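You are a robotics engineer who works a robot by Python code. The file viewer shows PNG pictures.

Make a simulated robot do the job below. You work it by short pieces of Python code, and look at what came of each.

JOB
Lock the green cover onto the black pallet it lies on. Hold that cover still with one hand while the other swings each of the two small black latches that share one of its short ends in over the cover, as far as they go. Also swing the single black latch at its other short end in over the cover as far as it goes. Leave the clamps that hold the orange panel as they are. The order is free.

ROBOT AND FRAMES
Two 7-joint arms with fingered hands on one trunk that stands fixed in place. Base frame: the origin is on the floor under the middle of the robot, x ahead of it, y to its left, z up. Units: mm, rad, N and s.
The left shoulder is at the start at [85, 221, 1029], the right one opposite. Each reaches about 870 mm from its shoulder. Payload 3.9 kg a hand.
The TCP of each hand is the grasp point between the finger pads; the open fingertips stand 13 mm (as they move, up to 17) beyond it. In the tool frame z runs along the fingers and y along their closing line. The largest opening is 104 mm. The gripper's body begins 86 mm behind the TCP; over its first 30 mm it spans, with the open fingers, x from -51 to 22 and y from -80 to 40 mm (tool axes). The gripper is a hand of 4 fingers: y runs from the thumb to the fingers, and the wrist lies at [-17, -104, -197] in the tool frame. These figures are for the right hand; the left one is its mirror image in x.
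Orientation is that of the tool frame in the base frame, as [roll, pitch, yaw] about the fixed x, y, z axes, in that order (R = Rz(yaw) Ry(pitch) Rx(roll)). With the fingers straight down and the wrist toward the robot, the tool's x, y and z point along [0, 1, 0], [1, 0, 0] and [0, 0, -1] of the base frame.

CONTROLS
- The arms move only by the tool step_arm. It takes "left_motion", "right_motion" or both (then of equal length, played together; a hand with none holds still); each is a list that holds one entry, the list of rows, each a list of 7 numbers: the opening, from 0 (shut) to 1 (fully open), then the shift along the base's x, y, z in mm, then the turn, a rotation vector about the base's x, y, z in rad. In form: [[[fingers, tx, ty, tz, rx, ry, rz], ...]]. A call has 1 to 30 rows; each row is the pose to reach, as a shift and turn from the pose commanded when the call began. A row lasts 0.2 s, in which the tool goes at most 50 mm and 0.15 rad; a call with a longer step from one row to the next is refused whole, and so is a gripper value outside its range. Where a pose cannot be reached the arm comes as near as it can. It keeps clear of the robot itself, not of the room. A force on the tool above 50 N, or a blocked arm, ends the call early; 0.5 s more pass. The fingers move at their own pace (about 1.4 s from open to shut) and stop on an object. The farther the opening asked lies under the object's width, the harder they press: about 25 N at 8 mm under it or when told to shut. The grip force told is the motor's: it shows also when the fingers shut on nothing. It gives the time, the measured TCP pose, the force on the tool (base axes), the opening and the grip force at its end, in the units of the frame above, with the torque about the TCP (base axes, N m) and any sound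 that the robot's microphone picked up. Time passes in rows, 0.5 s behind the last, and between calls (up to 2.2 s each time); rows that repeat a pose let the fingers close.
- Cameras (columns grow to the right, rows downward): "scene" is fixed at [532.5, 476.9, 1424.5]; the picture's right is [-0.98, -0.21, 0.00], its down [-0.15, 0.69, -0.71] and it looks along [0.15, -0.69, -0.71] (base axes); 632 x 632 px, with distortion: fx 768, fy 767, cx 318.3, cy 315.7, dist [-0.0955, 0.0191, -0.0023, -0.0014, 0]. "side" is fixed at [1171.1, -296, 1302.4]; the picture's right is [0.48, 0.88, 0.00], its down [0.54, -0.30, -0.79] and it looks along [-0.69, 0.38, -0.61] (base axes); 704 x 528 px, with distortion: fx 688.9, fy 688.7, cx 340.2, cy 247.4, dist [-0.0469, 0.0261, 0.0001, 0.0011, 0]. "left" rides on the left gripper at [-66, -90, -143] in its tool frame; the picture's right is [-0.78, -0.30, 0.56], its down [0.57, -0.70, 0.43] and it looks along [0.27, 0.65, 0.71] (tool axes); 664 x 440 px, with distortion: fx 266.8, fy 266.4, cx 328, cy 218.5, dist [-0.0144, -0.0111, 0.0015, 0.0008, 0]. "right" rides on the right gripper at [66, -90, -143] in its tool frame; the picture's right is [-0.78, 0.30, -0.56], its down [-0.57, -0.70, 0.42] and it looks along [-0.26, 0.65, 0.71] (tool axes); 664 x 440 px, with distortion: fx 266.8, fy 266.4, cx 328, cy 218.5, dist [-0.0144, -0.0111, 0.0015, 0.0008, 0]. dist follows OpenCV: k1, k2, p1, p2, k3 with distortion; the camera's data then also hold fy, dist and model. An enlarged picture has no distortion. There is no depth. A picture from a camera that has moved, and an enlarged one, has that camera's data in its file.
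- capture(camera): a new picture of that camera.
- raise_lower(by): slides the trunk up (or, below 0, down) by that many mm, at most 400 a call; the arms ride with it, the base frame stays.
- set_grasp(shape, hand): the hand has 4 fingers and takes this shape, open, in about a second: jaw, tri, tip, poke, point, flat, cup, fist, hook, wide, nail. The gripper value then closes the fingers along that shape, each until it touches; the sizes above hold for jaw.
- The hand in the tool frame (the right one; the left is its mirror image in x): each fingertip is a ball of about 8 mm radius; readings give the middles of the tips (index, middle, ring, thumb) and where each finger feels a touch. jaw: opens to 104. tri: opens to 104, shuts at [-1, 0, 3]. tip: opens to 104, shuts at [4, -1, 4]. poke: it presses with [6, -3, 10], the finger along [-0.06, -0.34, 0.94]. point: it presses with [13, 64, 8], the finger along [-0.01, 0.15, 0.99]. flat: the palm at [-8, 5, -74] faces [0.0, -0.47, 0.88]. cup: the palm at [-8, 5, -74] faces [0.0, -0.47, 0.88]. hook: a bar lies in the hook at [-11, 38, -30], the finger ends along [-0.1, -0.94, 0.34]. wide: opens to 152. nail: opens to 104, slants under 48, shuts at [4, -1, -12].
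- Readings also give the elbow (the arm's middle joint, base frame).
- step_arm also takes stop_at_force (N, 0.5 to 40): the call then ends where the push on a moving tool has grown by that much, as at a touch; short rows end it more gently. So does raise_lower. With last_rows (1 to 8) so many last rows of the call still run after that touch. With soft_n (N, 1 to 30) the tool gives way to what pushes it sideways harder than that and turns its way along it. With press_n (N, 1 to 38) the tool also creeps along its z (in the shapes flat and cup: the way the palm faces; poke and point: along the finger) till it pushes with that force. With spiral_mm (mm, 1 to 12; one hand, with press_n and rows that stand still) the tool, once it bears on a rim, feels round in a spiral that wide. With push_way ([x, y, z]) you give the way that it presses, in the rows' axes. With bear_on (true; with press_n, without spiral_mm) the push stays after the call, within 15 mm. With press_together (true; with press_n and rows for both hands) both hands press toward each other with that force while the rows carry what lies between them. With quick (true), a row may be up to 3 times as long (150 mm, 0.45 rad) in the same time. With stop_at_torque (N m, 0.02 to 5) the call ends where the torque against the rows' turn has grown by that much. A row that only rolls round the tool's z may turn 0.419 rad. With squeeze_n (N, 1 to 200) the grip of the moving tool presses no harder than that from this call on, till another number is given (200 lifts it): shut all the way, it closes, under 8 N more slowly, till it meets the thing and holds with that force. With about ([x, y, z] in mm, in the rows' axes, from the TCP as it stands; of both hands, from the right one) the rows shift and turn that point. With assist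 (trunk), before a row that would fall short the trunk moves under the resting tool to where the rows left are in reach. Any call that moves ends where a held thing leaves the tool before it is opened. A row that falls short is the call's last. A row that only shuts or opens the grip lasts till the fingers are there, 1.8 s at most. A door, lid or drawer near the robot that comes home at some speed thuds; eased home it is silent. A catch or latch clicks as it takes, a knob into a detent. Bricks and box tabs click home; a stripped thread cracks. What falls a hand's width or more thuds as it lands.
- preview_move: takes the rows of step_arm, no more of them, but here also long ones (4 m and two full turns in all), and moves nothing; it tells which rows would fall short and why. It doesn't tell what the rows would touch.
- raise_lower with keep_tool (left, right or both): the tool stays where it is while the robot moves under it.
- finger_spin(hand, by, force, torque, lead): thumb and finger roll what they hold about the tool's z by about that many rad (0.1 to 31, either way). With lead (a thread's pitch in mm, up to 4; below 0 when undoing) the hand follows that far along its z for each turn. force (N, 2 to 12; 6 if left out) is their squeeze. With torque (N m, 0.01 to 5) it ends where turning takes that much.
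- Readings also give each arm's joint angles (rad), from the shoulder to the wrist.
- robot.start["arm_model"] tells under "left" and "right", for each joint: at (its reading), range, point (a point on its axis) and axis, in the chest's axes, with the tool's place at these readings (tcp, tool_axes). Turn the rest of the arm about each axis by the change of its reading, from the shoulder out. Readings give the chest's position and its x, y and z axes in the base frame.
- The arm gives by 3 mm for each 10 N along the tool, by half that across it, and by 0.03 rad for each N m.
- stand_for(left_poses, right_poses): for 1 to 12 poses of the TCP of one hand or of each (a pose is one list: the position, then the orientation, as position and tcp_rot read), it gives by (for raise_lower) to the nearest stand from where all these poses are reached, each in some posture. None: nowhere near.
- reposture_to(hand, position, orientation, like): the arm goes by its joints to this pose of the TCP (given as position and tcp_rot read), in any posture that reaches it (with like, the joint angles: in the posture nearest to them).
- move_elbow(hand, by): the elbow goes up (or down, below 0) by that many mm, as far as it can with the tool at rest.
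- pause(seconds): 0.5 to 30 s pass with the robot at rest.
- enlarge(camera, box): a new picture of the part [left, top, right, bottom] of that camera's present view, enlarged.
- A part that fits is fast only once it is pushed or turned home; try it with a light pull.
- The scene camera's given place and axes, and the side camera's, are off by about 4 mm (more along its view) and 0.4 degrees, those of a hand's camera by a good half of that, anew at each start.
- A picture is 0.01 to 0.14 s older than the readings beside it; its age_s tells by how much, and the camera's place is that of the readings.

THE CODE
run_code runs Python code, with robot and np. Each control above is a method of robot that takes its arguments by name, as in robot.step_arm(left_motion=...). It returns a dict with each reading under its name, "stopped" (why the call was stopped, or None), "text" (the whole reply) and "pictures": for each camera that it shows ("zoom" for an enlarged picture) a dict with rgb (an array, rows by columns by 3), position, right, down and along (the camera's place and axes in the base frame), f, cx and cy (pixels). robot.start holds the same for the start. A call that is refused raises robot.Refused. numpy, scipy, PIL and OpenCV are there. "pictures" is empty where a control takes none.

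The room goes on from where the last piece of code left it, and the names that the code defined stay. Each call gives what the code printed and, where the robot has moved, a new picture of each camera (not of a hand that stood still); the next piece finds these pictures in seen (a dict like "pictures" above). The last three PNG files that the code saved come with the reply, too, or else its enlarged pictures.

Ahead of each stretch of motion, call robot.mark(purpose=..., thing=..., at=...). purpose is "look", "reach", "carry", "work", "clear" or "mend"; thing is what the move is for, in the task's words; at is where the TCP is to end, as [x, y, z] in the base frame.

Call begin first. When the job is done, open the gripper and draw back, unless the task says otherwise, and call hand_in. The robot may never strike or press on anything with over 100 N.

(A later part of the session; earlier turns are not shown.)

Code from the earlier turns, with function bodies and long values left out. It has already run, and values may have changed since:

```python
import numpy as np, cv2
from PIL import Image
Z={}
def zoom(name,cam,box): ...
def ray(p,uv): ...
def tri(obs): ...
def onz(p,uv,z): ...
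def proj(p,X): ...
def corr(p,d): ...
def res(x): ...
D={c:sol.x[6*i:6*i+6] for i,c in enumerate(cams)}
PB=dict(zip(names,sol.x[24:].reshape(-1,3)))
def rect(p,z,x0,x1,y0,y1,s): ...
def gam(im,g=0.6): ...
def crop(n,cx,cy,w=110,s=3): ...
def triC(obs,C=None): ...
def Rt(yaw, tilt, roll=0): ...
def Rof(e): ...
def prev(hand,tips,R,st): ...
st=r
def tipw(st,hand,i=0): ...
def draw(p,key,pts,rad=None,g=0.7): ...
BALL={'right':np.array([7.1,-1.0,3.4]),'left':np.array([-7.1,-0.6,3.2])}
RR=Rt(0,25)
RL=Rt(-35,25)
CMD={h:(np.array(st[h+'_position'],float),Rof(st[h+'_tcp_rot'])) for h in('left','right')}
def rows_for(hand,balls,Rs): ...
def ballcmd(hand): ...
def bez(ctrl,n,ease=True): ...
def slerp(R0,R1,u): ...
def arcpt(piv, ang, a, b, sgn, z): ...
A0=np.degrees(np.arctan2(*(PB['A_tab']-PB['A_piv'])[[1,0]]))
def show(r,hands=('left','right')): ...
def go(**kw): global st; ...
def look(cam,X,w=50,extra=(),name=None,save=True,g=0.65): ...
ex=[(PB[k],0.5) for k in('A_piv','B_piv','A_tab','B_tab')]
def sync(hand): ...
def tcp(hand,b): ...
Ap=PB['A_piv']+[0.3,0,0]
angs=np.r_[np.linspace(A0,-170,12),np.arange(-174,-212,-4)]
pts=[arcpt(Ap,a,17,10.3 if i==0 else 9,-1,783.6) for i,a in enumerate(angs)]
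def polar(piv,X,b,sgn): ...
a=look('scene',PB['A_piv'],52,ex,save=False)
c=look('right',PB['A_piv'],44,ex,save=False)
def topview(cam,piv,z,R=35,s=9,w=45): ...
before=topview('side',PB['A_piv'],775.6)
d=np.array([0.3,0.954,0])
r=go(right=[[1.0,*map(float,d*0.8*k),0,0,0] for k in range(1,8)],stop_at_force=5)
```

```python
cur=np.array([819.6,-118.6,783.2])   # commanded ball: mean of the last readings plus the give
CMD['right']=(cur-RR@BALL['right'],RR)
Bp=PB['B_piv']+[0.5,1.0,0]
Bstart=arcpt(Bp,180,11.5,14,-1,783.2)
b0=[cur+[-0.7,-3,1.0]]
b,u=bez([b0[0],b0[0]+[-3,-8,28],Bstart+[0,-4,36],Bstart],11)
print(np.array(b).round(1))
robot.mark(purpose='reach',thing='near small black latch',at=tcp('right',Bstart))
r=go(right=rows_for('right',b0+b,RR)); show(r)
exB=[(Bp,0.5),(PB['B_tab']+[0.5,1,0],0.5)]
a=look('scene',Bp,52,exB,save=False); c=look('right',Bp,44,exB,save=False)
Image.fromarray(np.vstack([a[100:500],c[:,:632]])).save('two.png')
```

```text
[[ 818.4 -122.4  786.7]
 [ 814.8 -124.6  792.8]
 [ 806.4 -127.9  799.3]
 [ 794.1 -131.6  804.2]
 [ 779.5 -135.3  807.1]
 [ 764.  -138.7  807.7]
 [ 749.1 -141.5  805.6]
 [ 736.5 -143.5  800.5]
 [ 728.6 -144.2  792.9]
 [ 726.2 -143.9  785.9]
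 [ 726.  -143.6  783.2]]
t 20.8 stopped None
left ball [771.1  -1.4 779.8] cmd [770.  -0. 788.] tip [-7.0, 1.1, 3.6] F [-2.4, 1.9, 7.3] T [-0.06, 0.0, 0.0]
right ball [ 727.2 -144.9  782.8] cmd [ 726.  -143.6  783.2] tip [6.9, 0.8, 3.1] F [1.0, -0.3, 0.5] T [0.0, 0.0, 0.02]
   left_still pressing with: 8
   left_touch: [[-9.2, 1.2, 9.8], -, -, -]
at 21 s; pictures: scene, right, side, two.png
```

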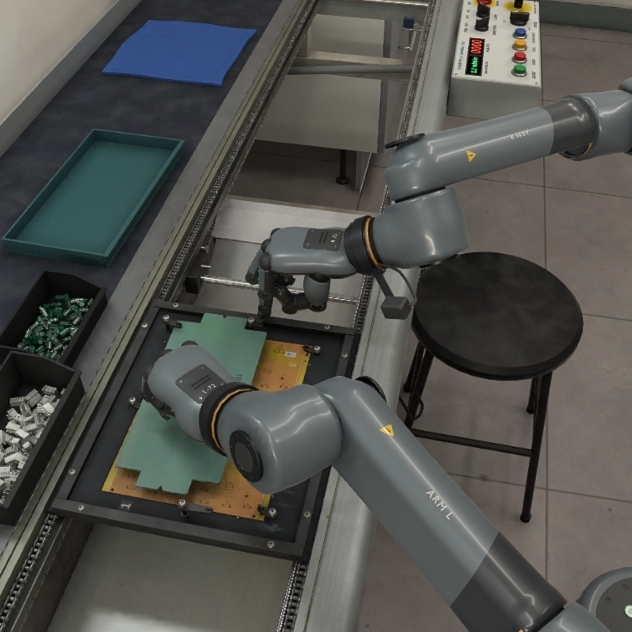

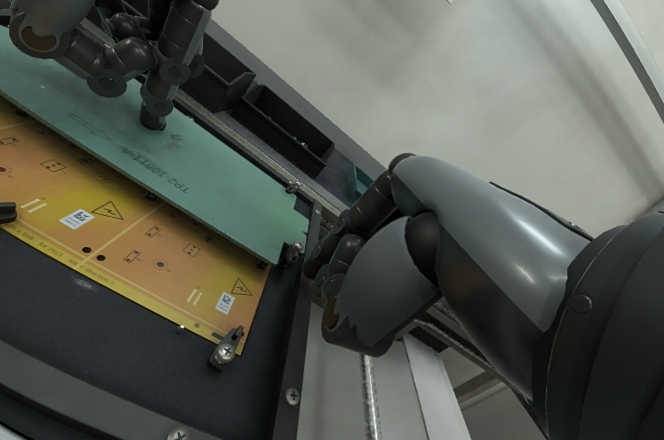

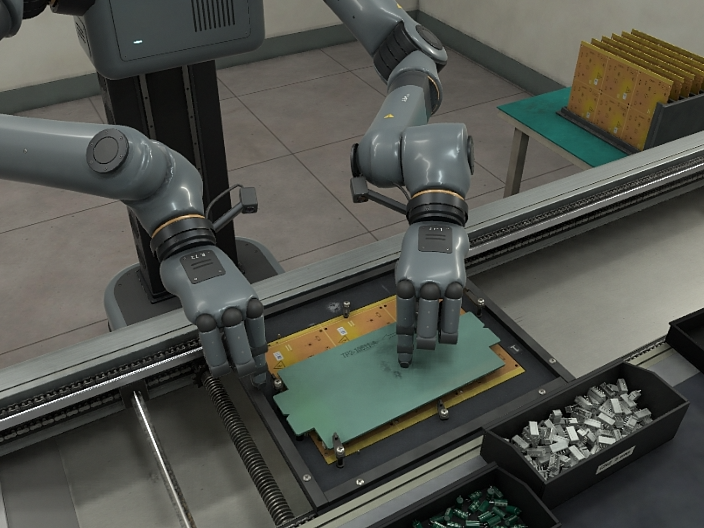

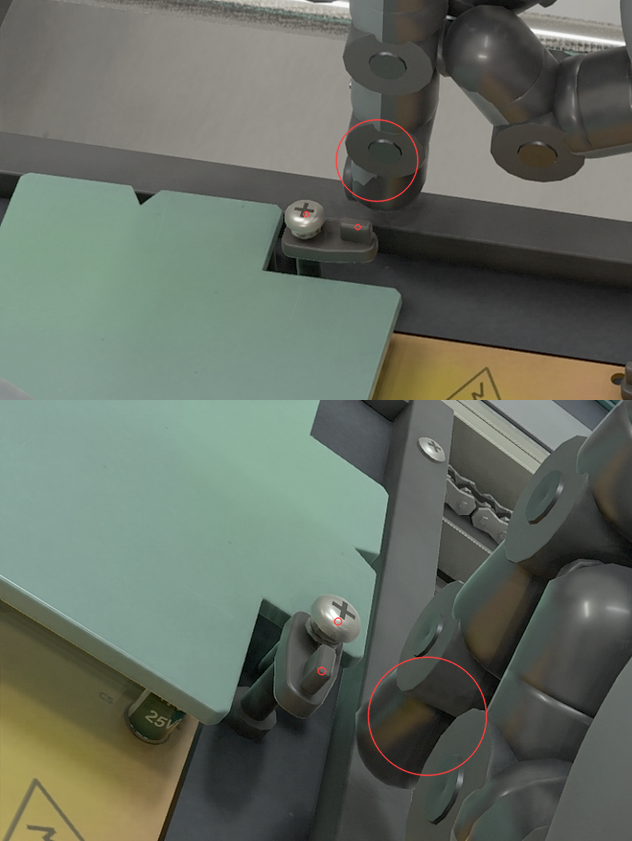

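```python
angs=np.r_[180,180,np.arange(173,104,-7.5),np.arange(100,50,-4.5)]
pts=[arcpt(Bp,a,11.3,11.7 if i==0 else 9.5,-1,783.2) for i,a in enumerate(angs)]
print(len(pts))
robot.mark(purpose='work',thing='near small black latch: swing it in over the cover',at=tcp('right',arcpt(Bp,85,11.3,9.5,-1,783.2)))
r=go(right=rows_for('right',pts,RR),stop_at_force=4.5); show(r)
print(polar(Bp,tipw(st,'right'),9.8,-1))
Image.fromarray(np.hstack([topview('scene',Bp,775.6,w=52),topview('side',Bp,775.6)])).save('top.png')
c=look('right',Bp,44,exB)
```

```text
24
t 26.1 stopped stopped in row 24 (right hand): the force on the tool changed by as much as was asked; the commanded pose now lies on the row's line, as far along as the tool got
left ball [772.7  -2.4 779.2] cmd [770.  -0. 788.] tip [-7.1, 2.7, 4.7] F [-1.0, 0.0, 8.4] T [-0.1, 0.03, -0.03]
right ball [ 732.8 -112.6  782.6] cmd [ 737.4 -114.9  783.2] tip [6.8, -1.5, 3.3] F [-3.7, 1.2, 1.1] T [0.07, 0.06, 0.02]
   left_still pressing with: 8
   left_touch: [[-8.5, 1.8, 9.9], -, -, -]
   right_touch: [[2.4, 2.2, 10.1], -, -, -]
   stopped in row 24 (right hand): the force on the tool changed by as much as was asked; the commanded pose now lies on the row's line, as far along as the tool got
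(np.float64(72.0), np.float64(14.7))
at 26 s; pictures: scene, right, side, top.png, rt_now.png
```

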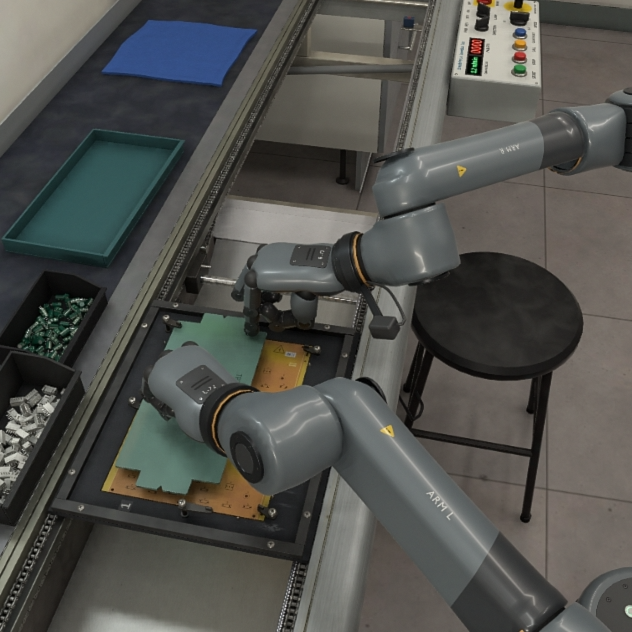

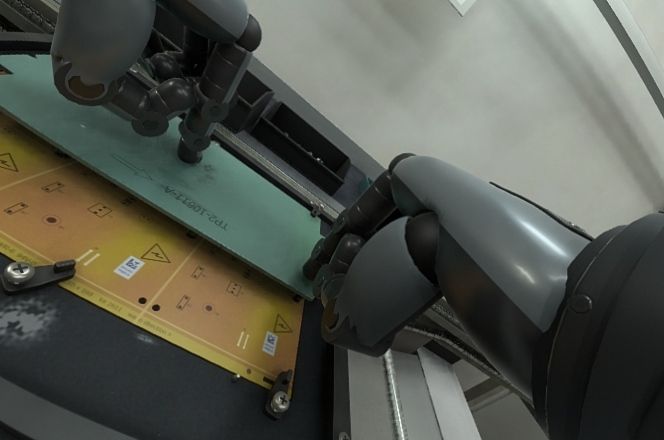

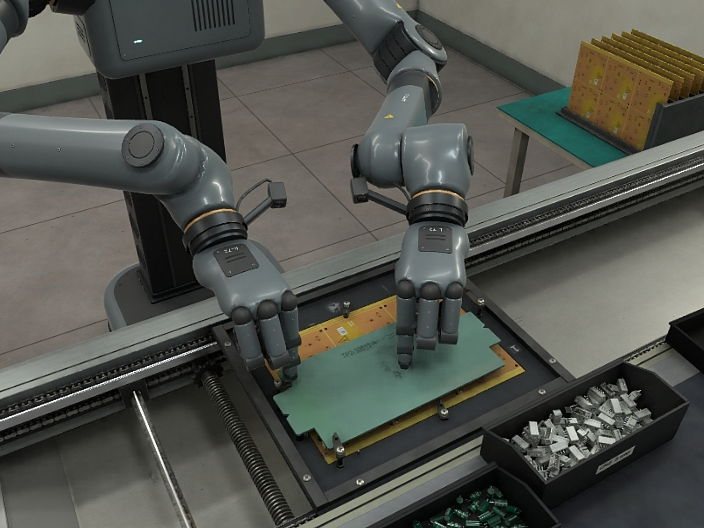

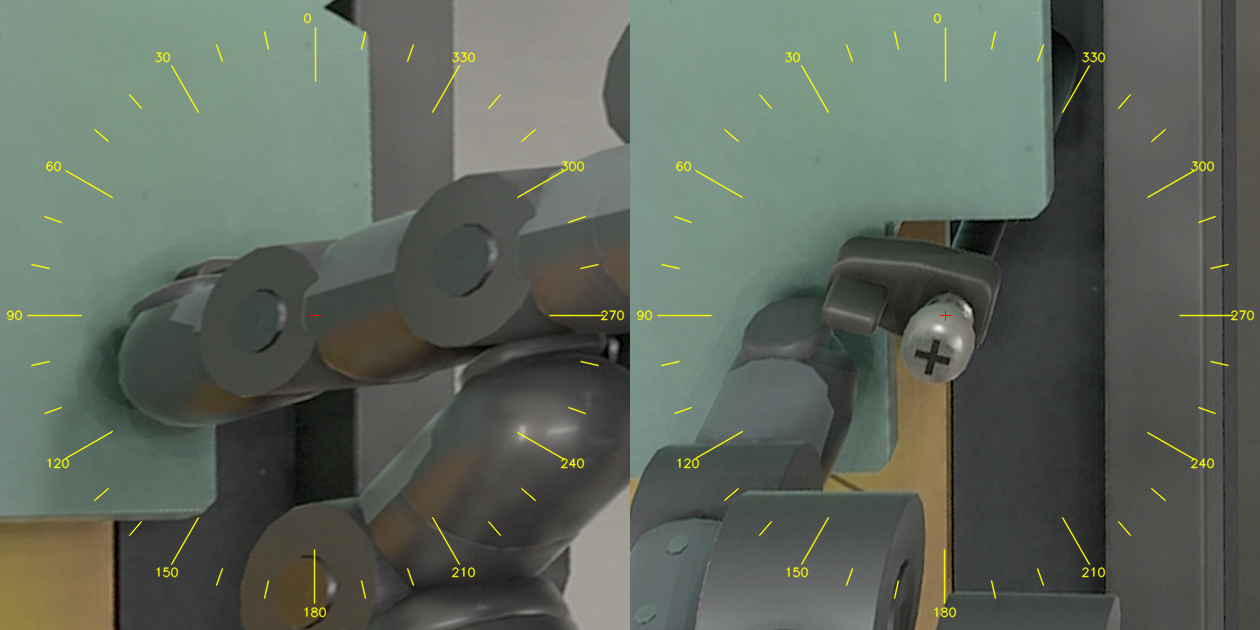

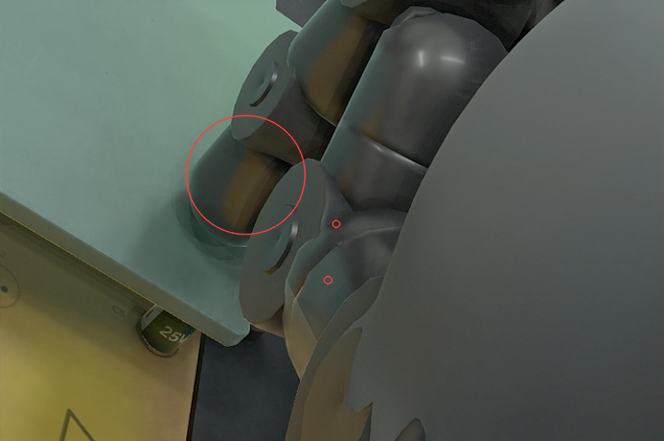

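```python
cur=np.array([734.0,-113.6,783.2]); CMD['right']=(cur-RR@BALL['right'],RR)
b0=[cur+[-3.5,1.0,1.0]]
endR=np.array([640,-200,920.])
b,u=bez([b0[0],b0[0]+[-8,2,70],endR],9)
rows=rows_for('right',b0+b,RR)
print(robot.preview_move(right_motion=[rows])['text'])
robot.mark(purpose='clear',thing='near small black latch',at=tcp('right',endR))
r=go(right=rows); show(r)
Image.fromarray(np.vstack([np.hstack([topview('scene',Bp,775.6,w=52),topview('side',Bp,775.6)]),np.hstack([topview('scene',Bp+PB['A_piv']-PB['B_piv'],775.6,w=52),topview('side',Bp+PB['A_piv']-PB['B_piv'],775.6)])])).save('top.png')
Cp=PB['C_piv']+[0.5,1.0,0]
Image.fromarray(np.hstack([topview('scene',Cp,776.3,R=40,s=8,w=52),topview('side',Cp,776.3,R=40,s=8)])).save('topC.png')
```

```text
every row is in reach
right fingertips at the last pose, as now bent (base frame): [[639.0, -201.0, 919.0], [615.0, -219.0, 962.0], [609.0, -238.0, 968.0], [618.0, -201.0, 957.0]]
t 28.5 stopped None
left ball [772.9  -2.6 779.2] cmd [770.  -0. 788.] tip [-7.1, 2.7, 4.7] F [-0.6, 0.6, 8.2] T [-0.11, 0.02, 0.01]
right ball [ 638.  -201.7  920.9] cmd [ 640. -200.  920.] tip [7.0, 0.1, 2.3] F [0.7, -0.3, 0.6] T [-0.03, 0.04, -0.02]
   left_still pressing with: 8
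   left_touch: [[-8.6, 2.1, 10.3], -, -, -]
at 28 s; pictures: scene, right, side, top.png, topC.png
```

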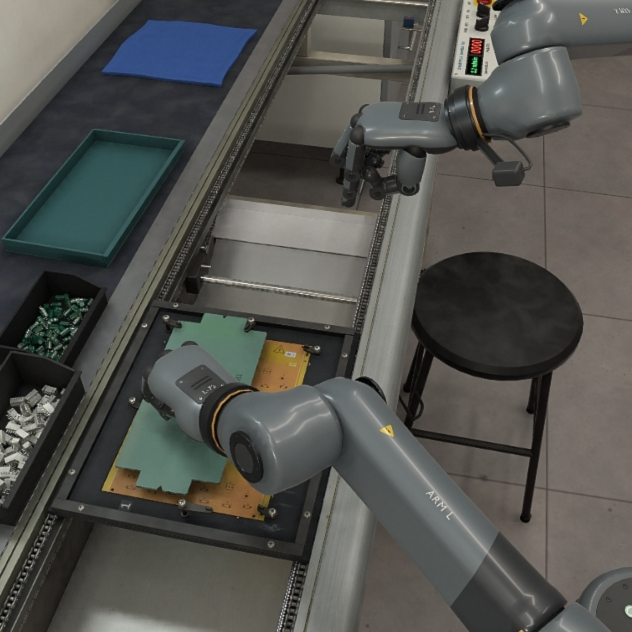

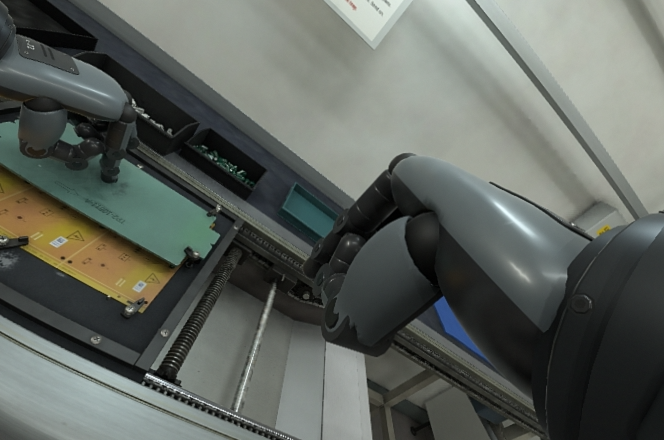

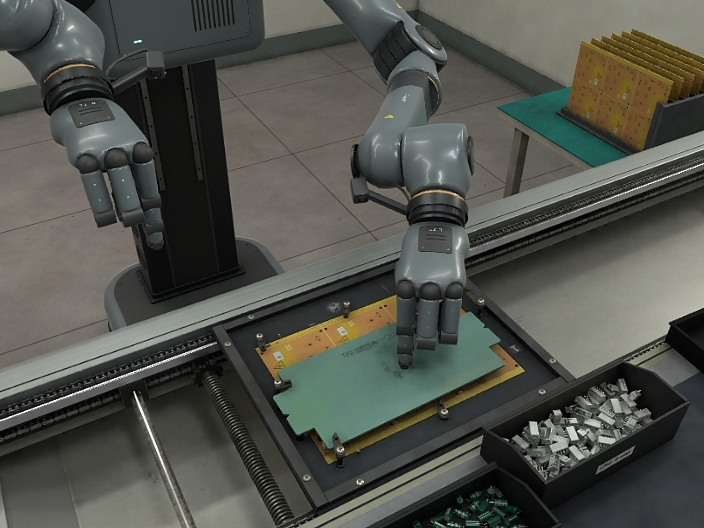

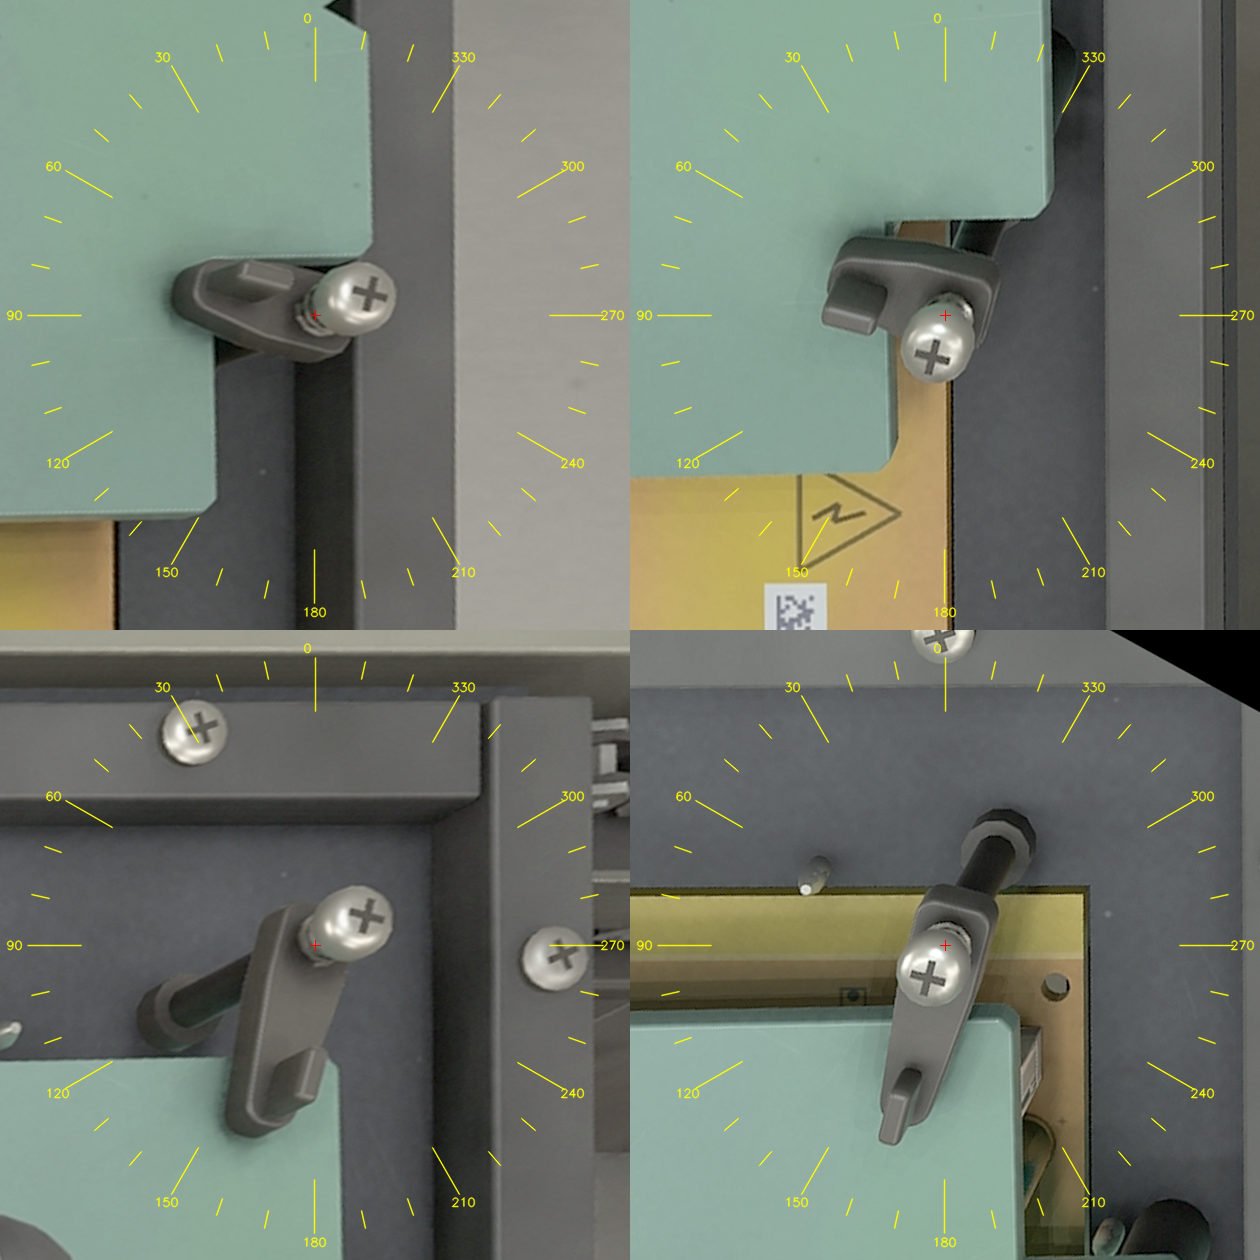

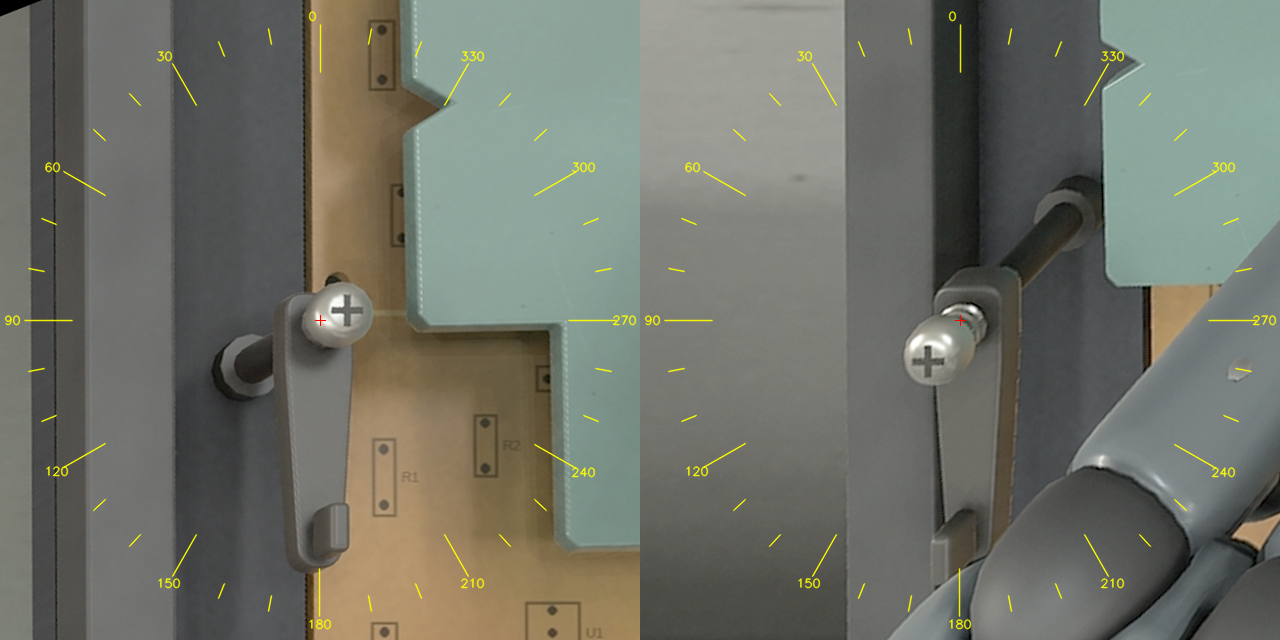

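```python
cur=np.array([771.5,-1.5,779.0])   # commanded ball: readings less the arm's give under 8 N
CMD['left']=(cur-RL@BALL['left'],RL)
Cstart=arcpt(Cp,180,24,14.5,1,783.5)
b,u=bez([cur,cur+[0,0,36],Cstart+[0,8,42],Cstart],12)
print(np.array(b).round(1))
rows=rows_for('left',b,RL)
robot.mark(purpose='reach',thing='single black latch',at=tcp('left',Cstart))
r=go(left=rows); show(r)
exC=[(Cp,0.5),(PB['C_tab']+[0.5,1,0],0.5)]
a=look('side',Cp,44,exC,save=False); c=look('left',Cp+[-12,0,0],50,exC,save=False)
Image.fromarray(np.vstack([a[:,:664],c])).save('two.png')
```

```text
[[771.3  -1.1 782.4]
 [769.5   3.7 790.2]
 [765.2  14.8 797.9]
 [759.2  30.4 804. ]
 [752.   48.9 808.2]
 [744.2  68.8 810.4]
 [736.2  88.8 810.6]
 [728.7 107.5 808.4]
 [722.1 123.3 803.6]
 [717.4 133.9 795.5]
 [715.6 136.8 786.9]
 [715.5 136.5 783.5]]
t 31.1 stopped None
left ball [715.8 136.9 778. ] cmd [715.5 136.5 783.5] tip [-6.6, 0.1, 2.9] F [0.6, 0.3, -0.2] T [0.0, 0.01, 0.0]
right ball [ 639.  -201.5  919.4] cmd [ 640. -200.  920.] tip [7.0, 0.1, 2.3] F [-0.1, 0.9, 0.0] T [-0.02, -0.02, 0.03]
at 31 s; pictures: scene, left, side, two.png
```

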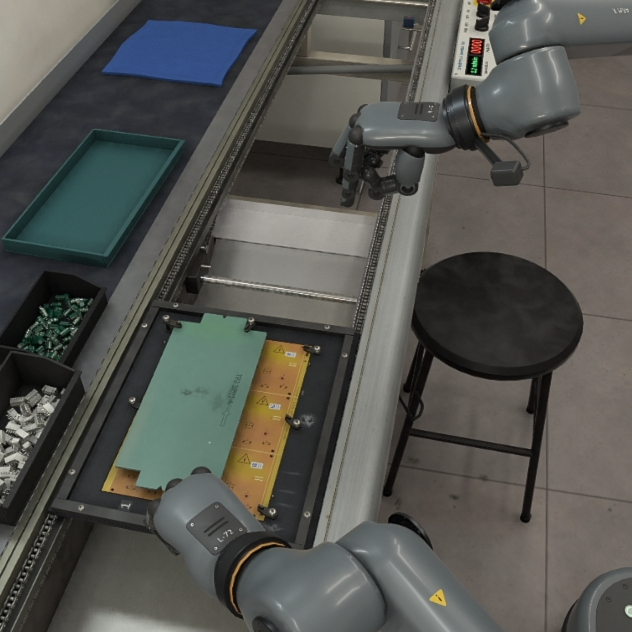

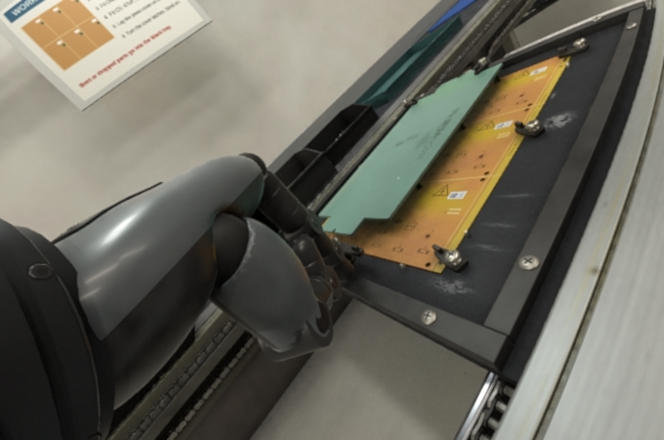

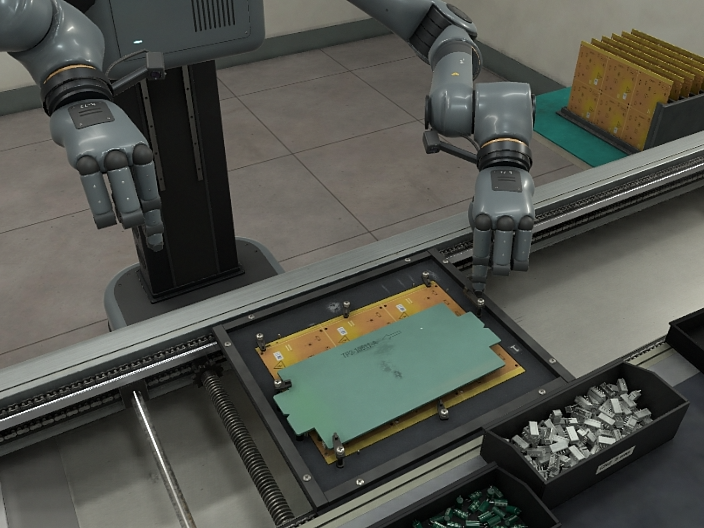

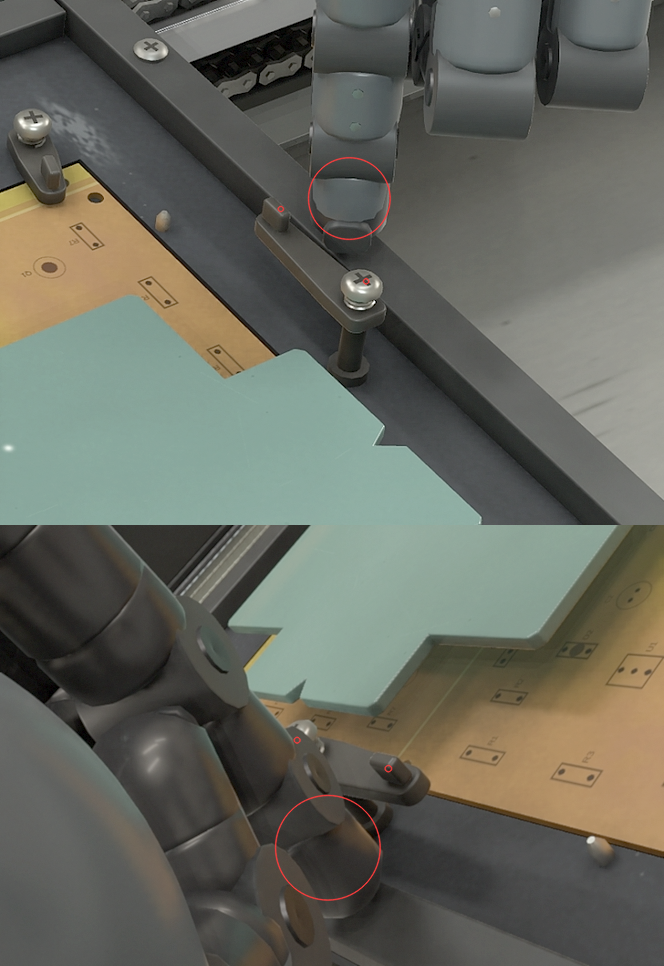

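```python
sync('left')
Cp=np.array([739.3,121.3,781.5])
angs=np.r_[np.linspace(187,270,11),np.arange(273.2,322,3.2)]
pts=[arcpt(Cp,180,24,13.2,1,781.6),arcpt(Cp,180,24,10.2,1,783.4)]+[arcpt(Cp,a,24,9.8,1,783.4) for a in angs]
print(len(pts))
robot.mark(purpose='work',thing='single black latch: swing it in over the cover',at=tcp('left',arcpt(Cp,285,24,9.8,1,783.4)))
r=go(left=rows_for('left',pts,RL),stop_at_force=4); show(r)
print(polar(Cp,tipw(st,'left'),10,1))
Image.fromarray(topview('side',Cp,776.3,R=40,s=8)).save('topC.png')
c=look('left',Cp+[0,-15,0],50,exC)
```

```text
29
t 37.4 stopped None
left ball [750.9  99.  782.5] cmd [751.9  98.6 783.4] tip [-6.6, 0.1, 2.9] F [0.4, -1.6, 0.7] T [0.02, 0.0, 0.01]
right ball [ 639.  -201.5  919.4] cmd [ 640. -200.  920.] tip [7.0, 0.1, 2.3] F [0.2, -0.1, 0.6] T [0.01, 0.0, -0.01]
   left_touch: [[-1.2, -2.4, 6.2], -, -, -]
(np.float64(-39.0), np.float64(23.0))
at 37 s; pictures: scene, left, side, topC.png, lf_now.png
```

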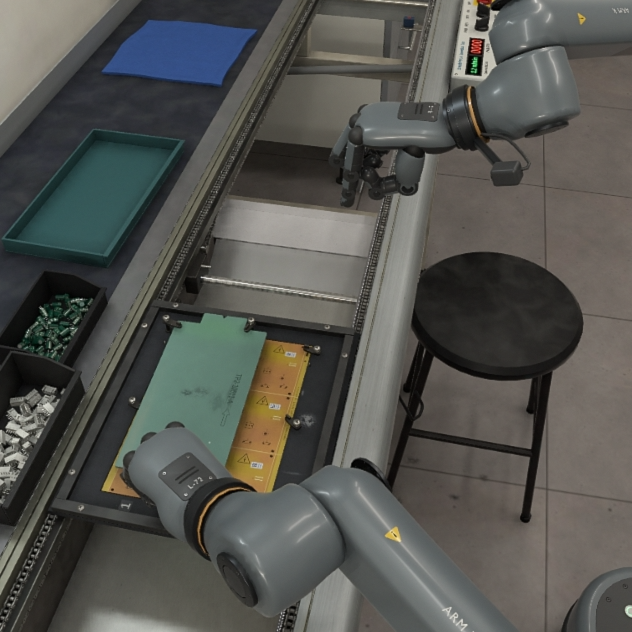

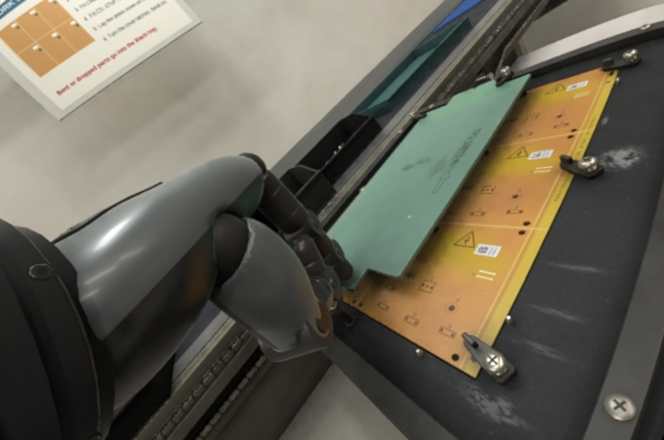

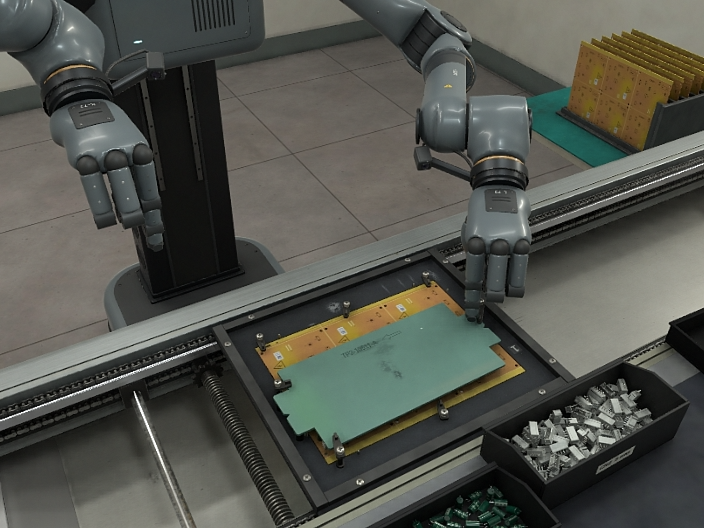

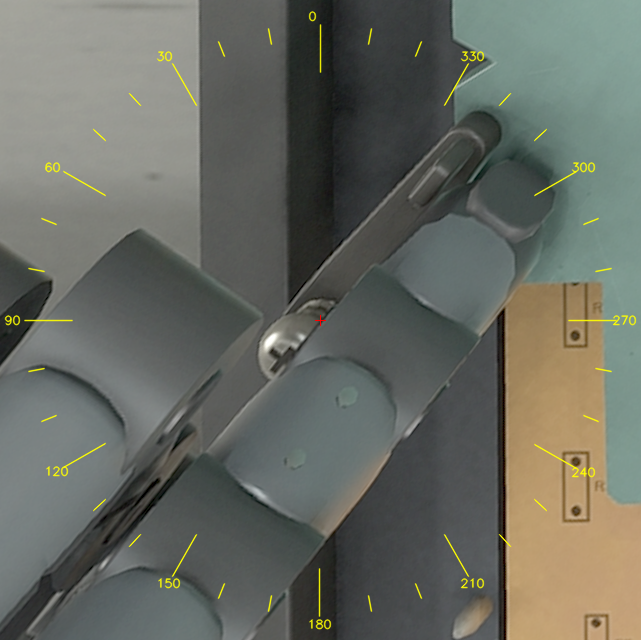

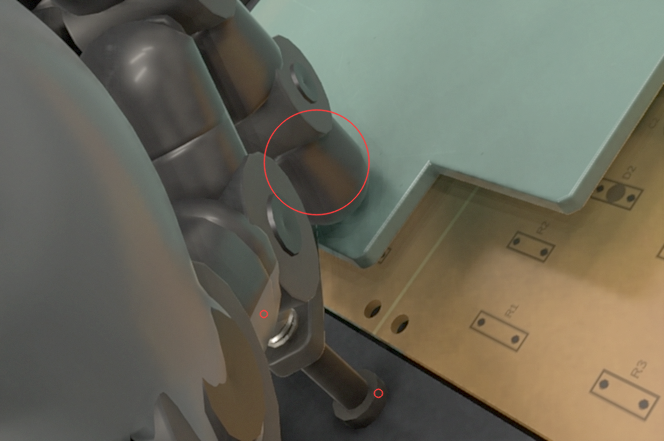

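```python
before=topview('side',Cp,776.3,R=40,s=8)
a_last=angs[-1]; print(a_last)
pts=[arcpt(Cp,a_last+1.8*k,24,9.8,1,783.4) for k in range(1,6)]
robot.mark(purpose='work',thing='single black latch: push it home',at=tcp('left',pts[-1]))
r=go(left=rows_for('left',pts,RL),stop_at_force=3); show(r)
print(polar(Cp,tipw(st,'left'),10,1))
Image.fromarray(np.hstack([before,topview('side',Cp,776.3,R=40,s=8)])).save('topC.png')
```

```text
321.1999999999998
t 39.2 stopped stopped in row 5 (left hand): the force on the tool changed by as much as was asked; the commanded pose now lies on the row's line, as far along as the tool got
left ball [751.6 100.1 783.2] cmd [755.3 100.9 783.4] tip [-6.6, -1.0, 2.8] F [-0.9, -1.5, 0.3] T [0.0, 0.03, -0.01]
right ball [ 638.9 -201.5  919.4] cmd [ 640. -200.  920.] tip [7.0, 0.1, 2.3] F [-0.2, 0.2, -0.4] T [0.01, 0.02, 0.0]
   left_touch: [[-0.7, -0.9, 3.4], -, -, -]
   stopped in row 5 (left hand): the force on the tool changed by as much as was asked; the commanded pose now lies on the row's line, as far along as the tool got
(np.float64(-35.7), np.float64(22.4))
at 39 s; pictures: scene, side, topC.png
```

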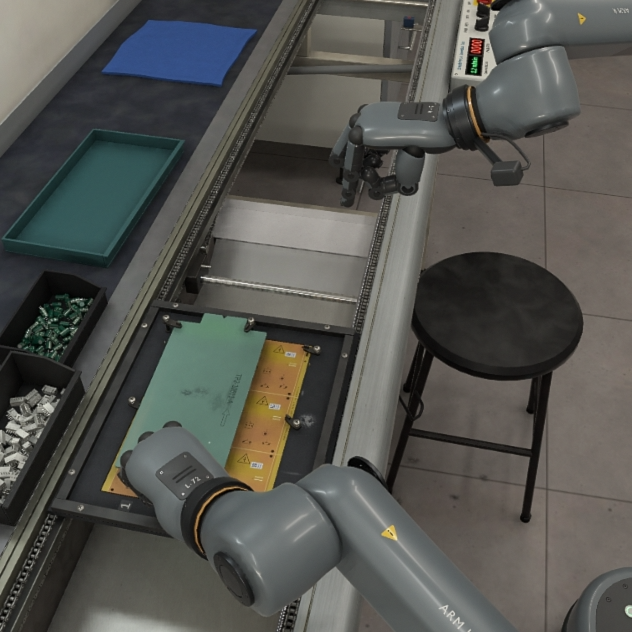

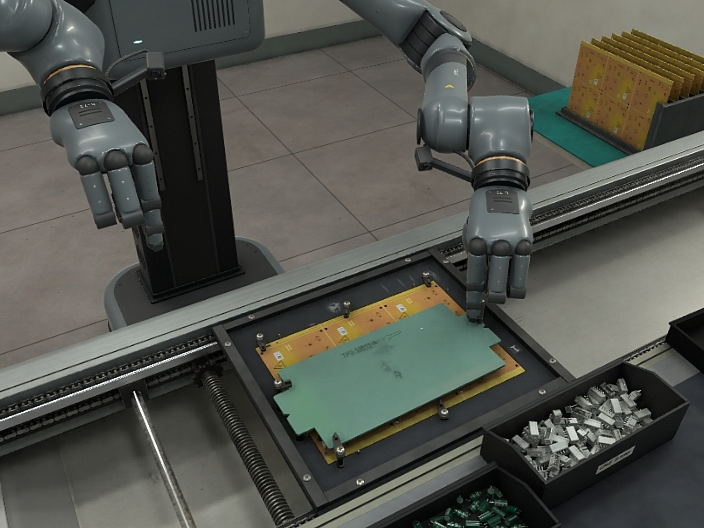

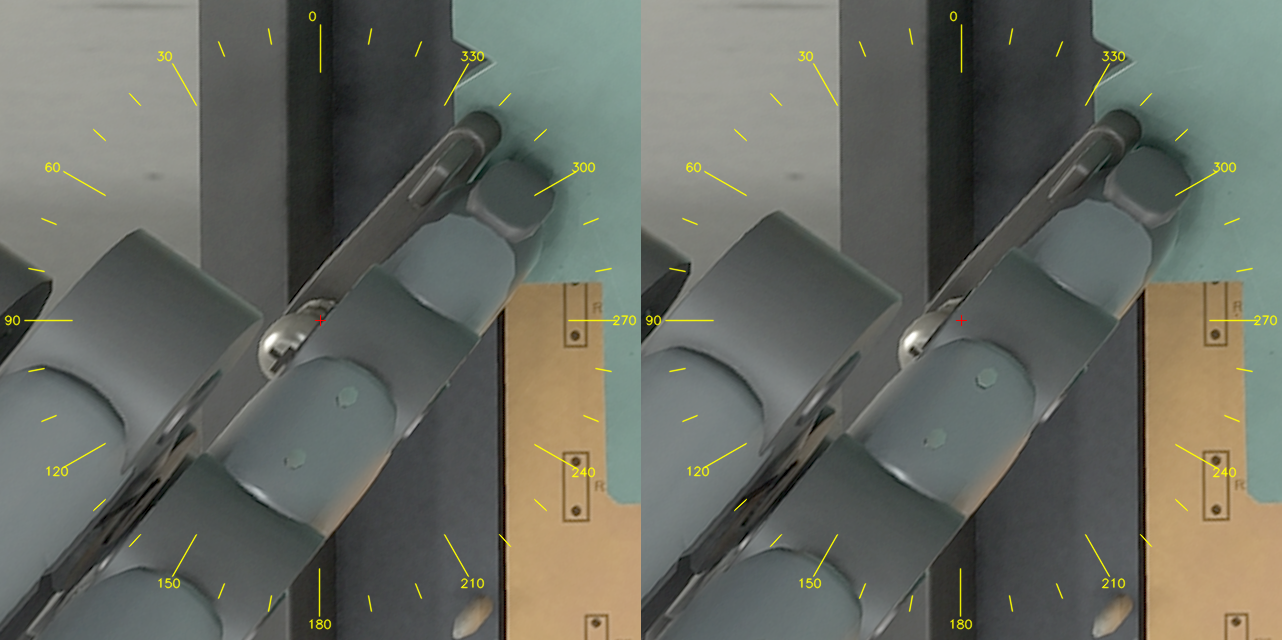

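```python
cur=np.array([752.6,100.0,783.4]); CMD['left']=(cur-RL@BALL['left'],RL)
b0=[cur+[-2.4,-2.9,1.5]]
endL=np.array([650,200,920.])
b,u=bez([b0[0],b0[0]+[-4,-6,75],endL],9)
rows=rows_for('left',b0+b,RL)
pv=robot.preview_move(left_motion=[rows])['text']; print(pv)
assert 'every row is in reach' in pv
robot.mark(purpose='clear',thing='single black latch',at=tcp('left',endL))
r=go(left=rows); show(r)
zoom('fin_sc','scene',[100,290,360,550]); zoom('fin_sd','side',[200,240,580,520])
Image.fromarray(np.hstack([topview('side',Cp,776.3,R=35,s=6),topview('side',Bp,775.6,s=6),topview('side',Bp+PB['A_piv']-PB['B_piv'],775.6,s=6)])).save('top.png')
```

```text
every row is in reach
left fingertips at the last pose, as now bent (base frame): [[649.0, 201.0, 919.0], [641.0, 229.0, 962.0], [647.0, 248.0, 968.0], [633.0, 212.0, 958.0]]
t 41.7 stopped None
left ball [650.6 201.  919. ] cmd [650. 200. 920.] tip [-6.4, 0.2, 3.8] F [0.1, 0.1, -0.1] T [0.01, 0.02, 0.0]
right ball [ 639.  -201.6  919.3] cmd [ 640. -200.  920.] tip [7.0, 0.1, 2.3] F [0.4, -1.2, -1.0] T [0.02, -0.01, -0.02]
at 42 s; pictures: scene, left, side, fin_sc.png, fin_sd.png, top.png
```

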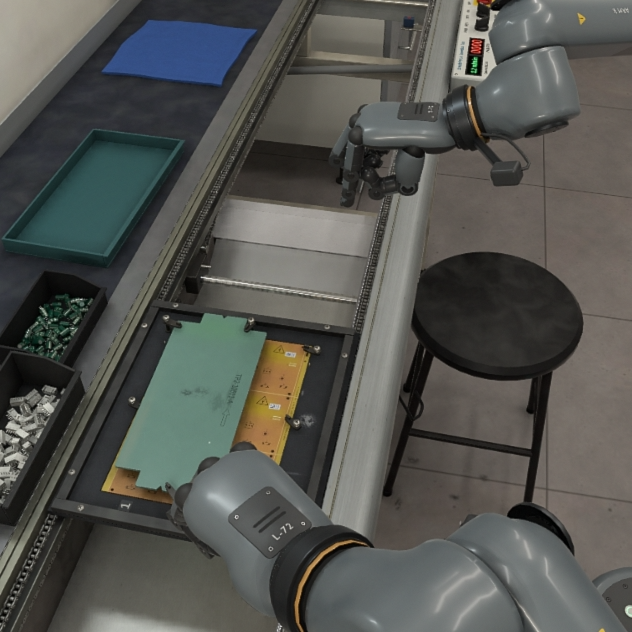

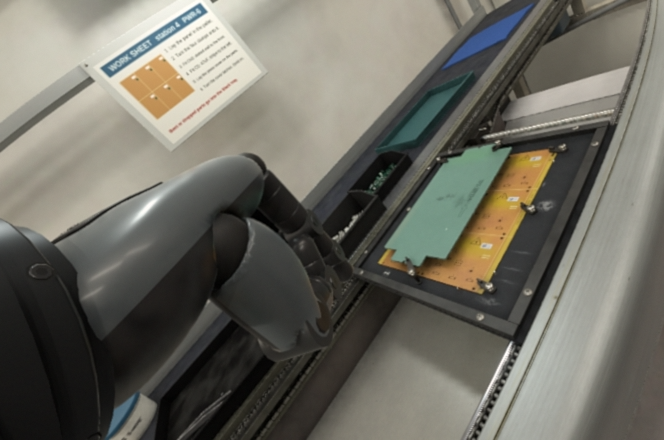

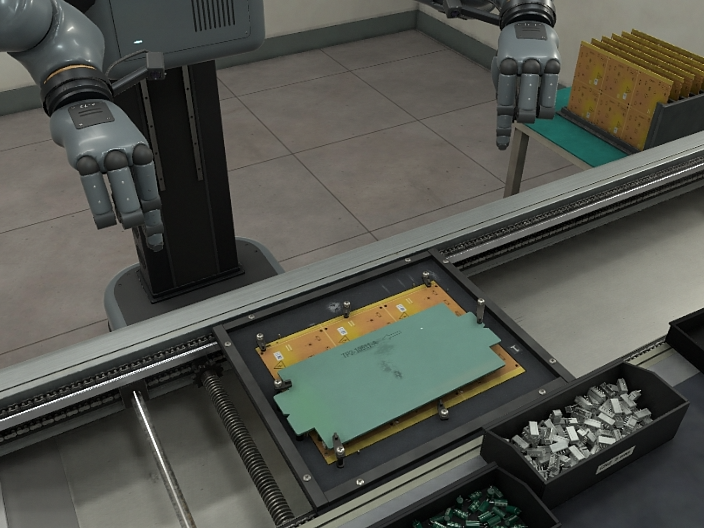

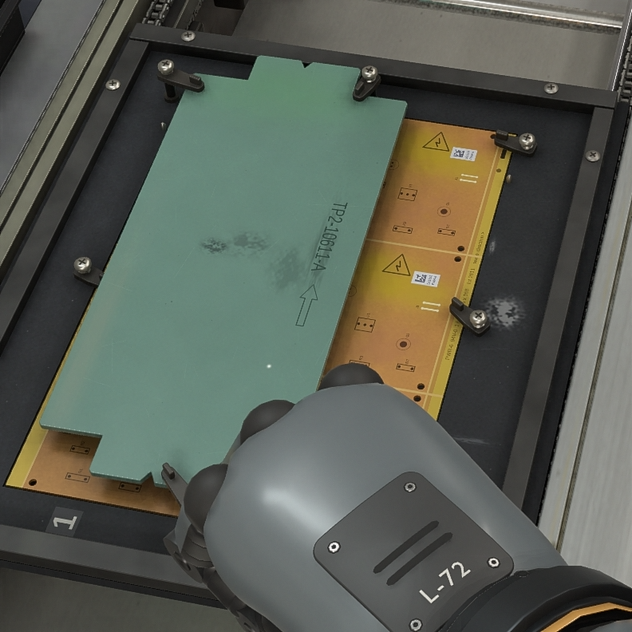

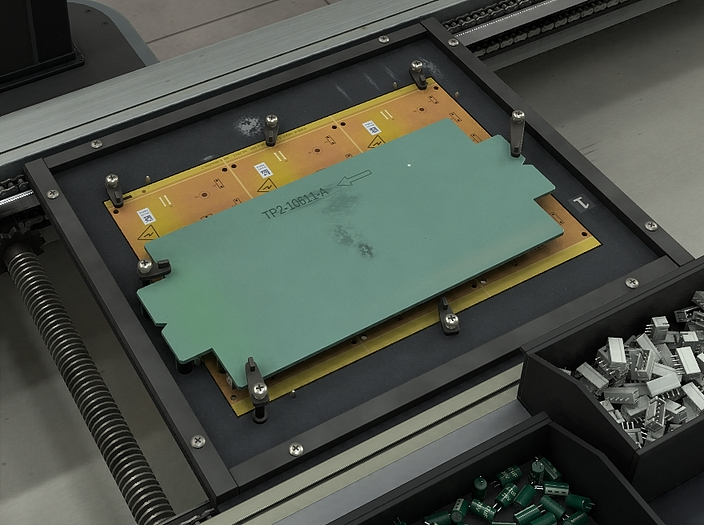

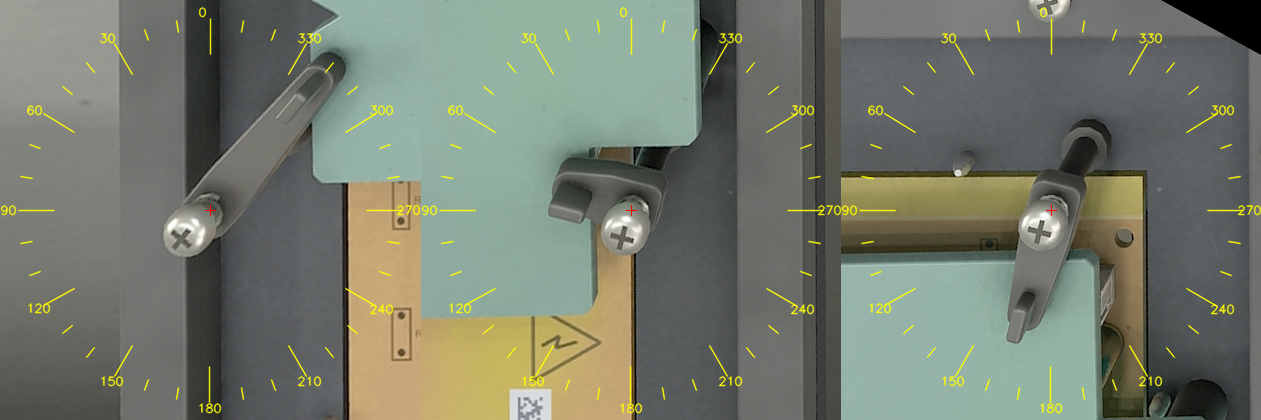

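Request:
hand_in()

```text
Handed in.
```

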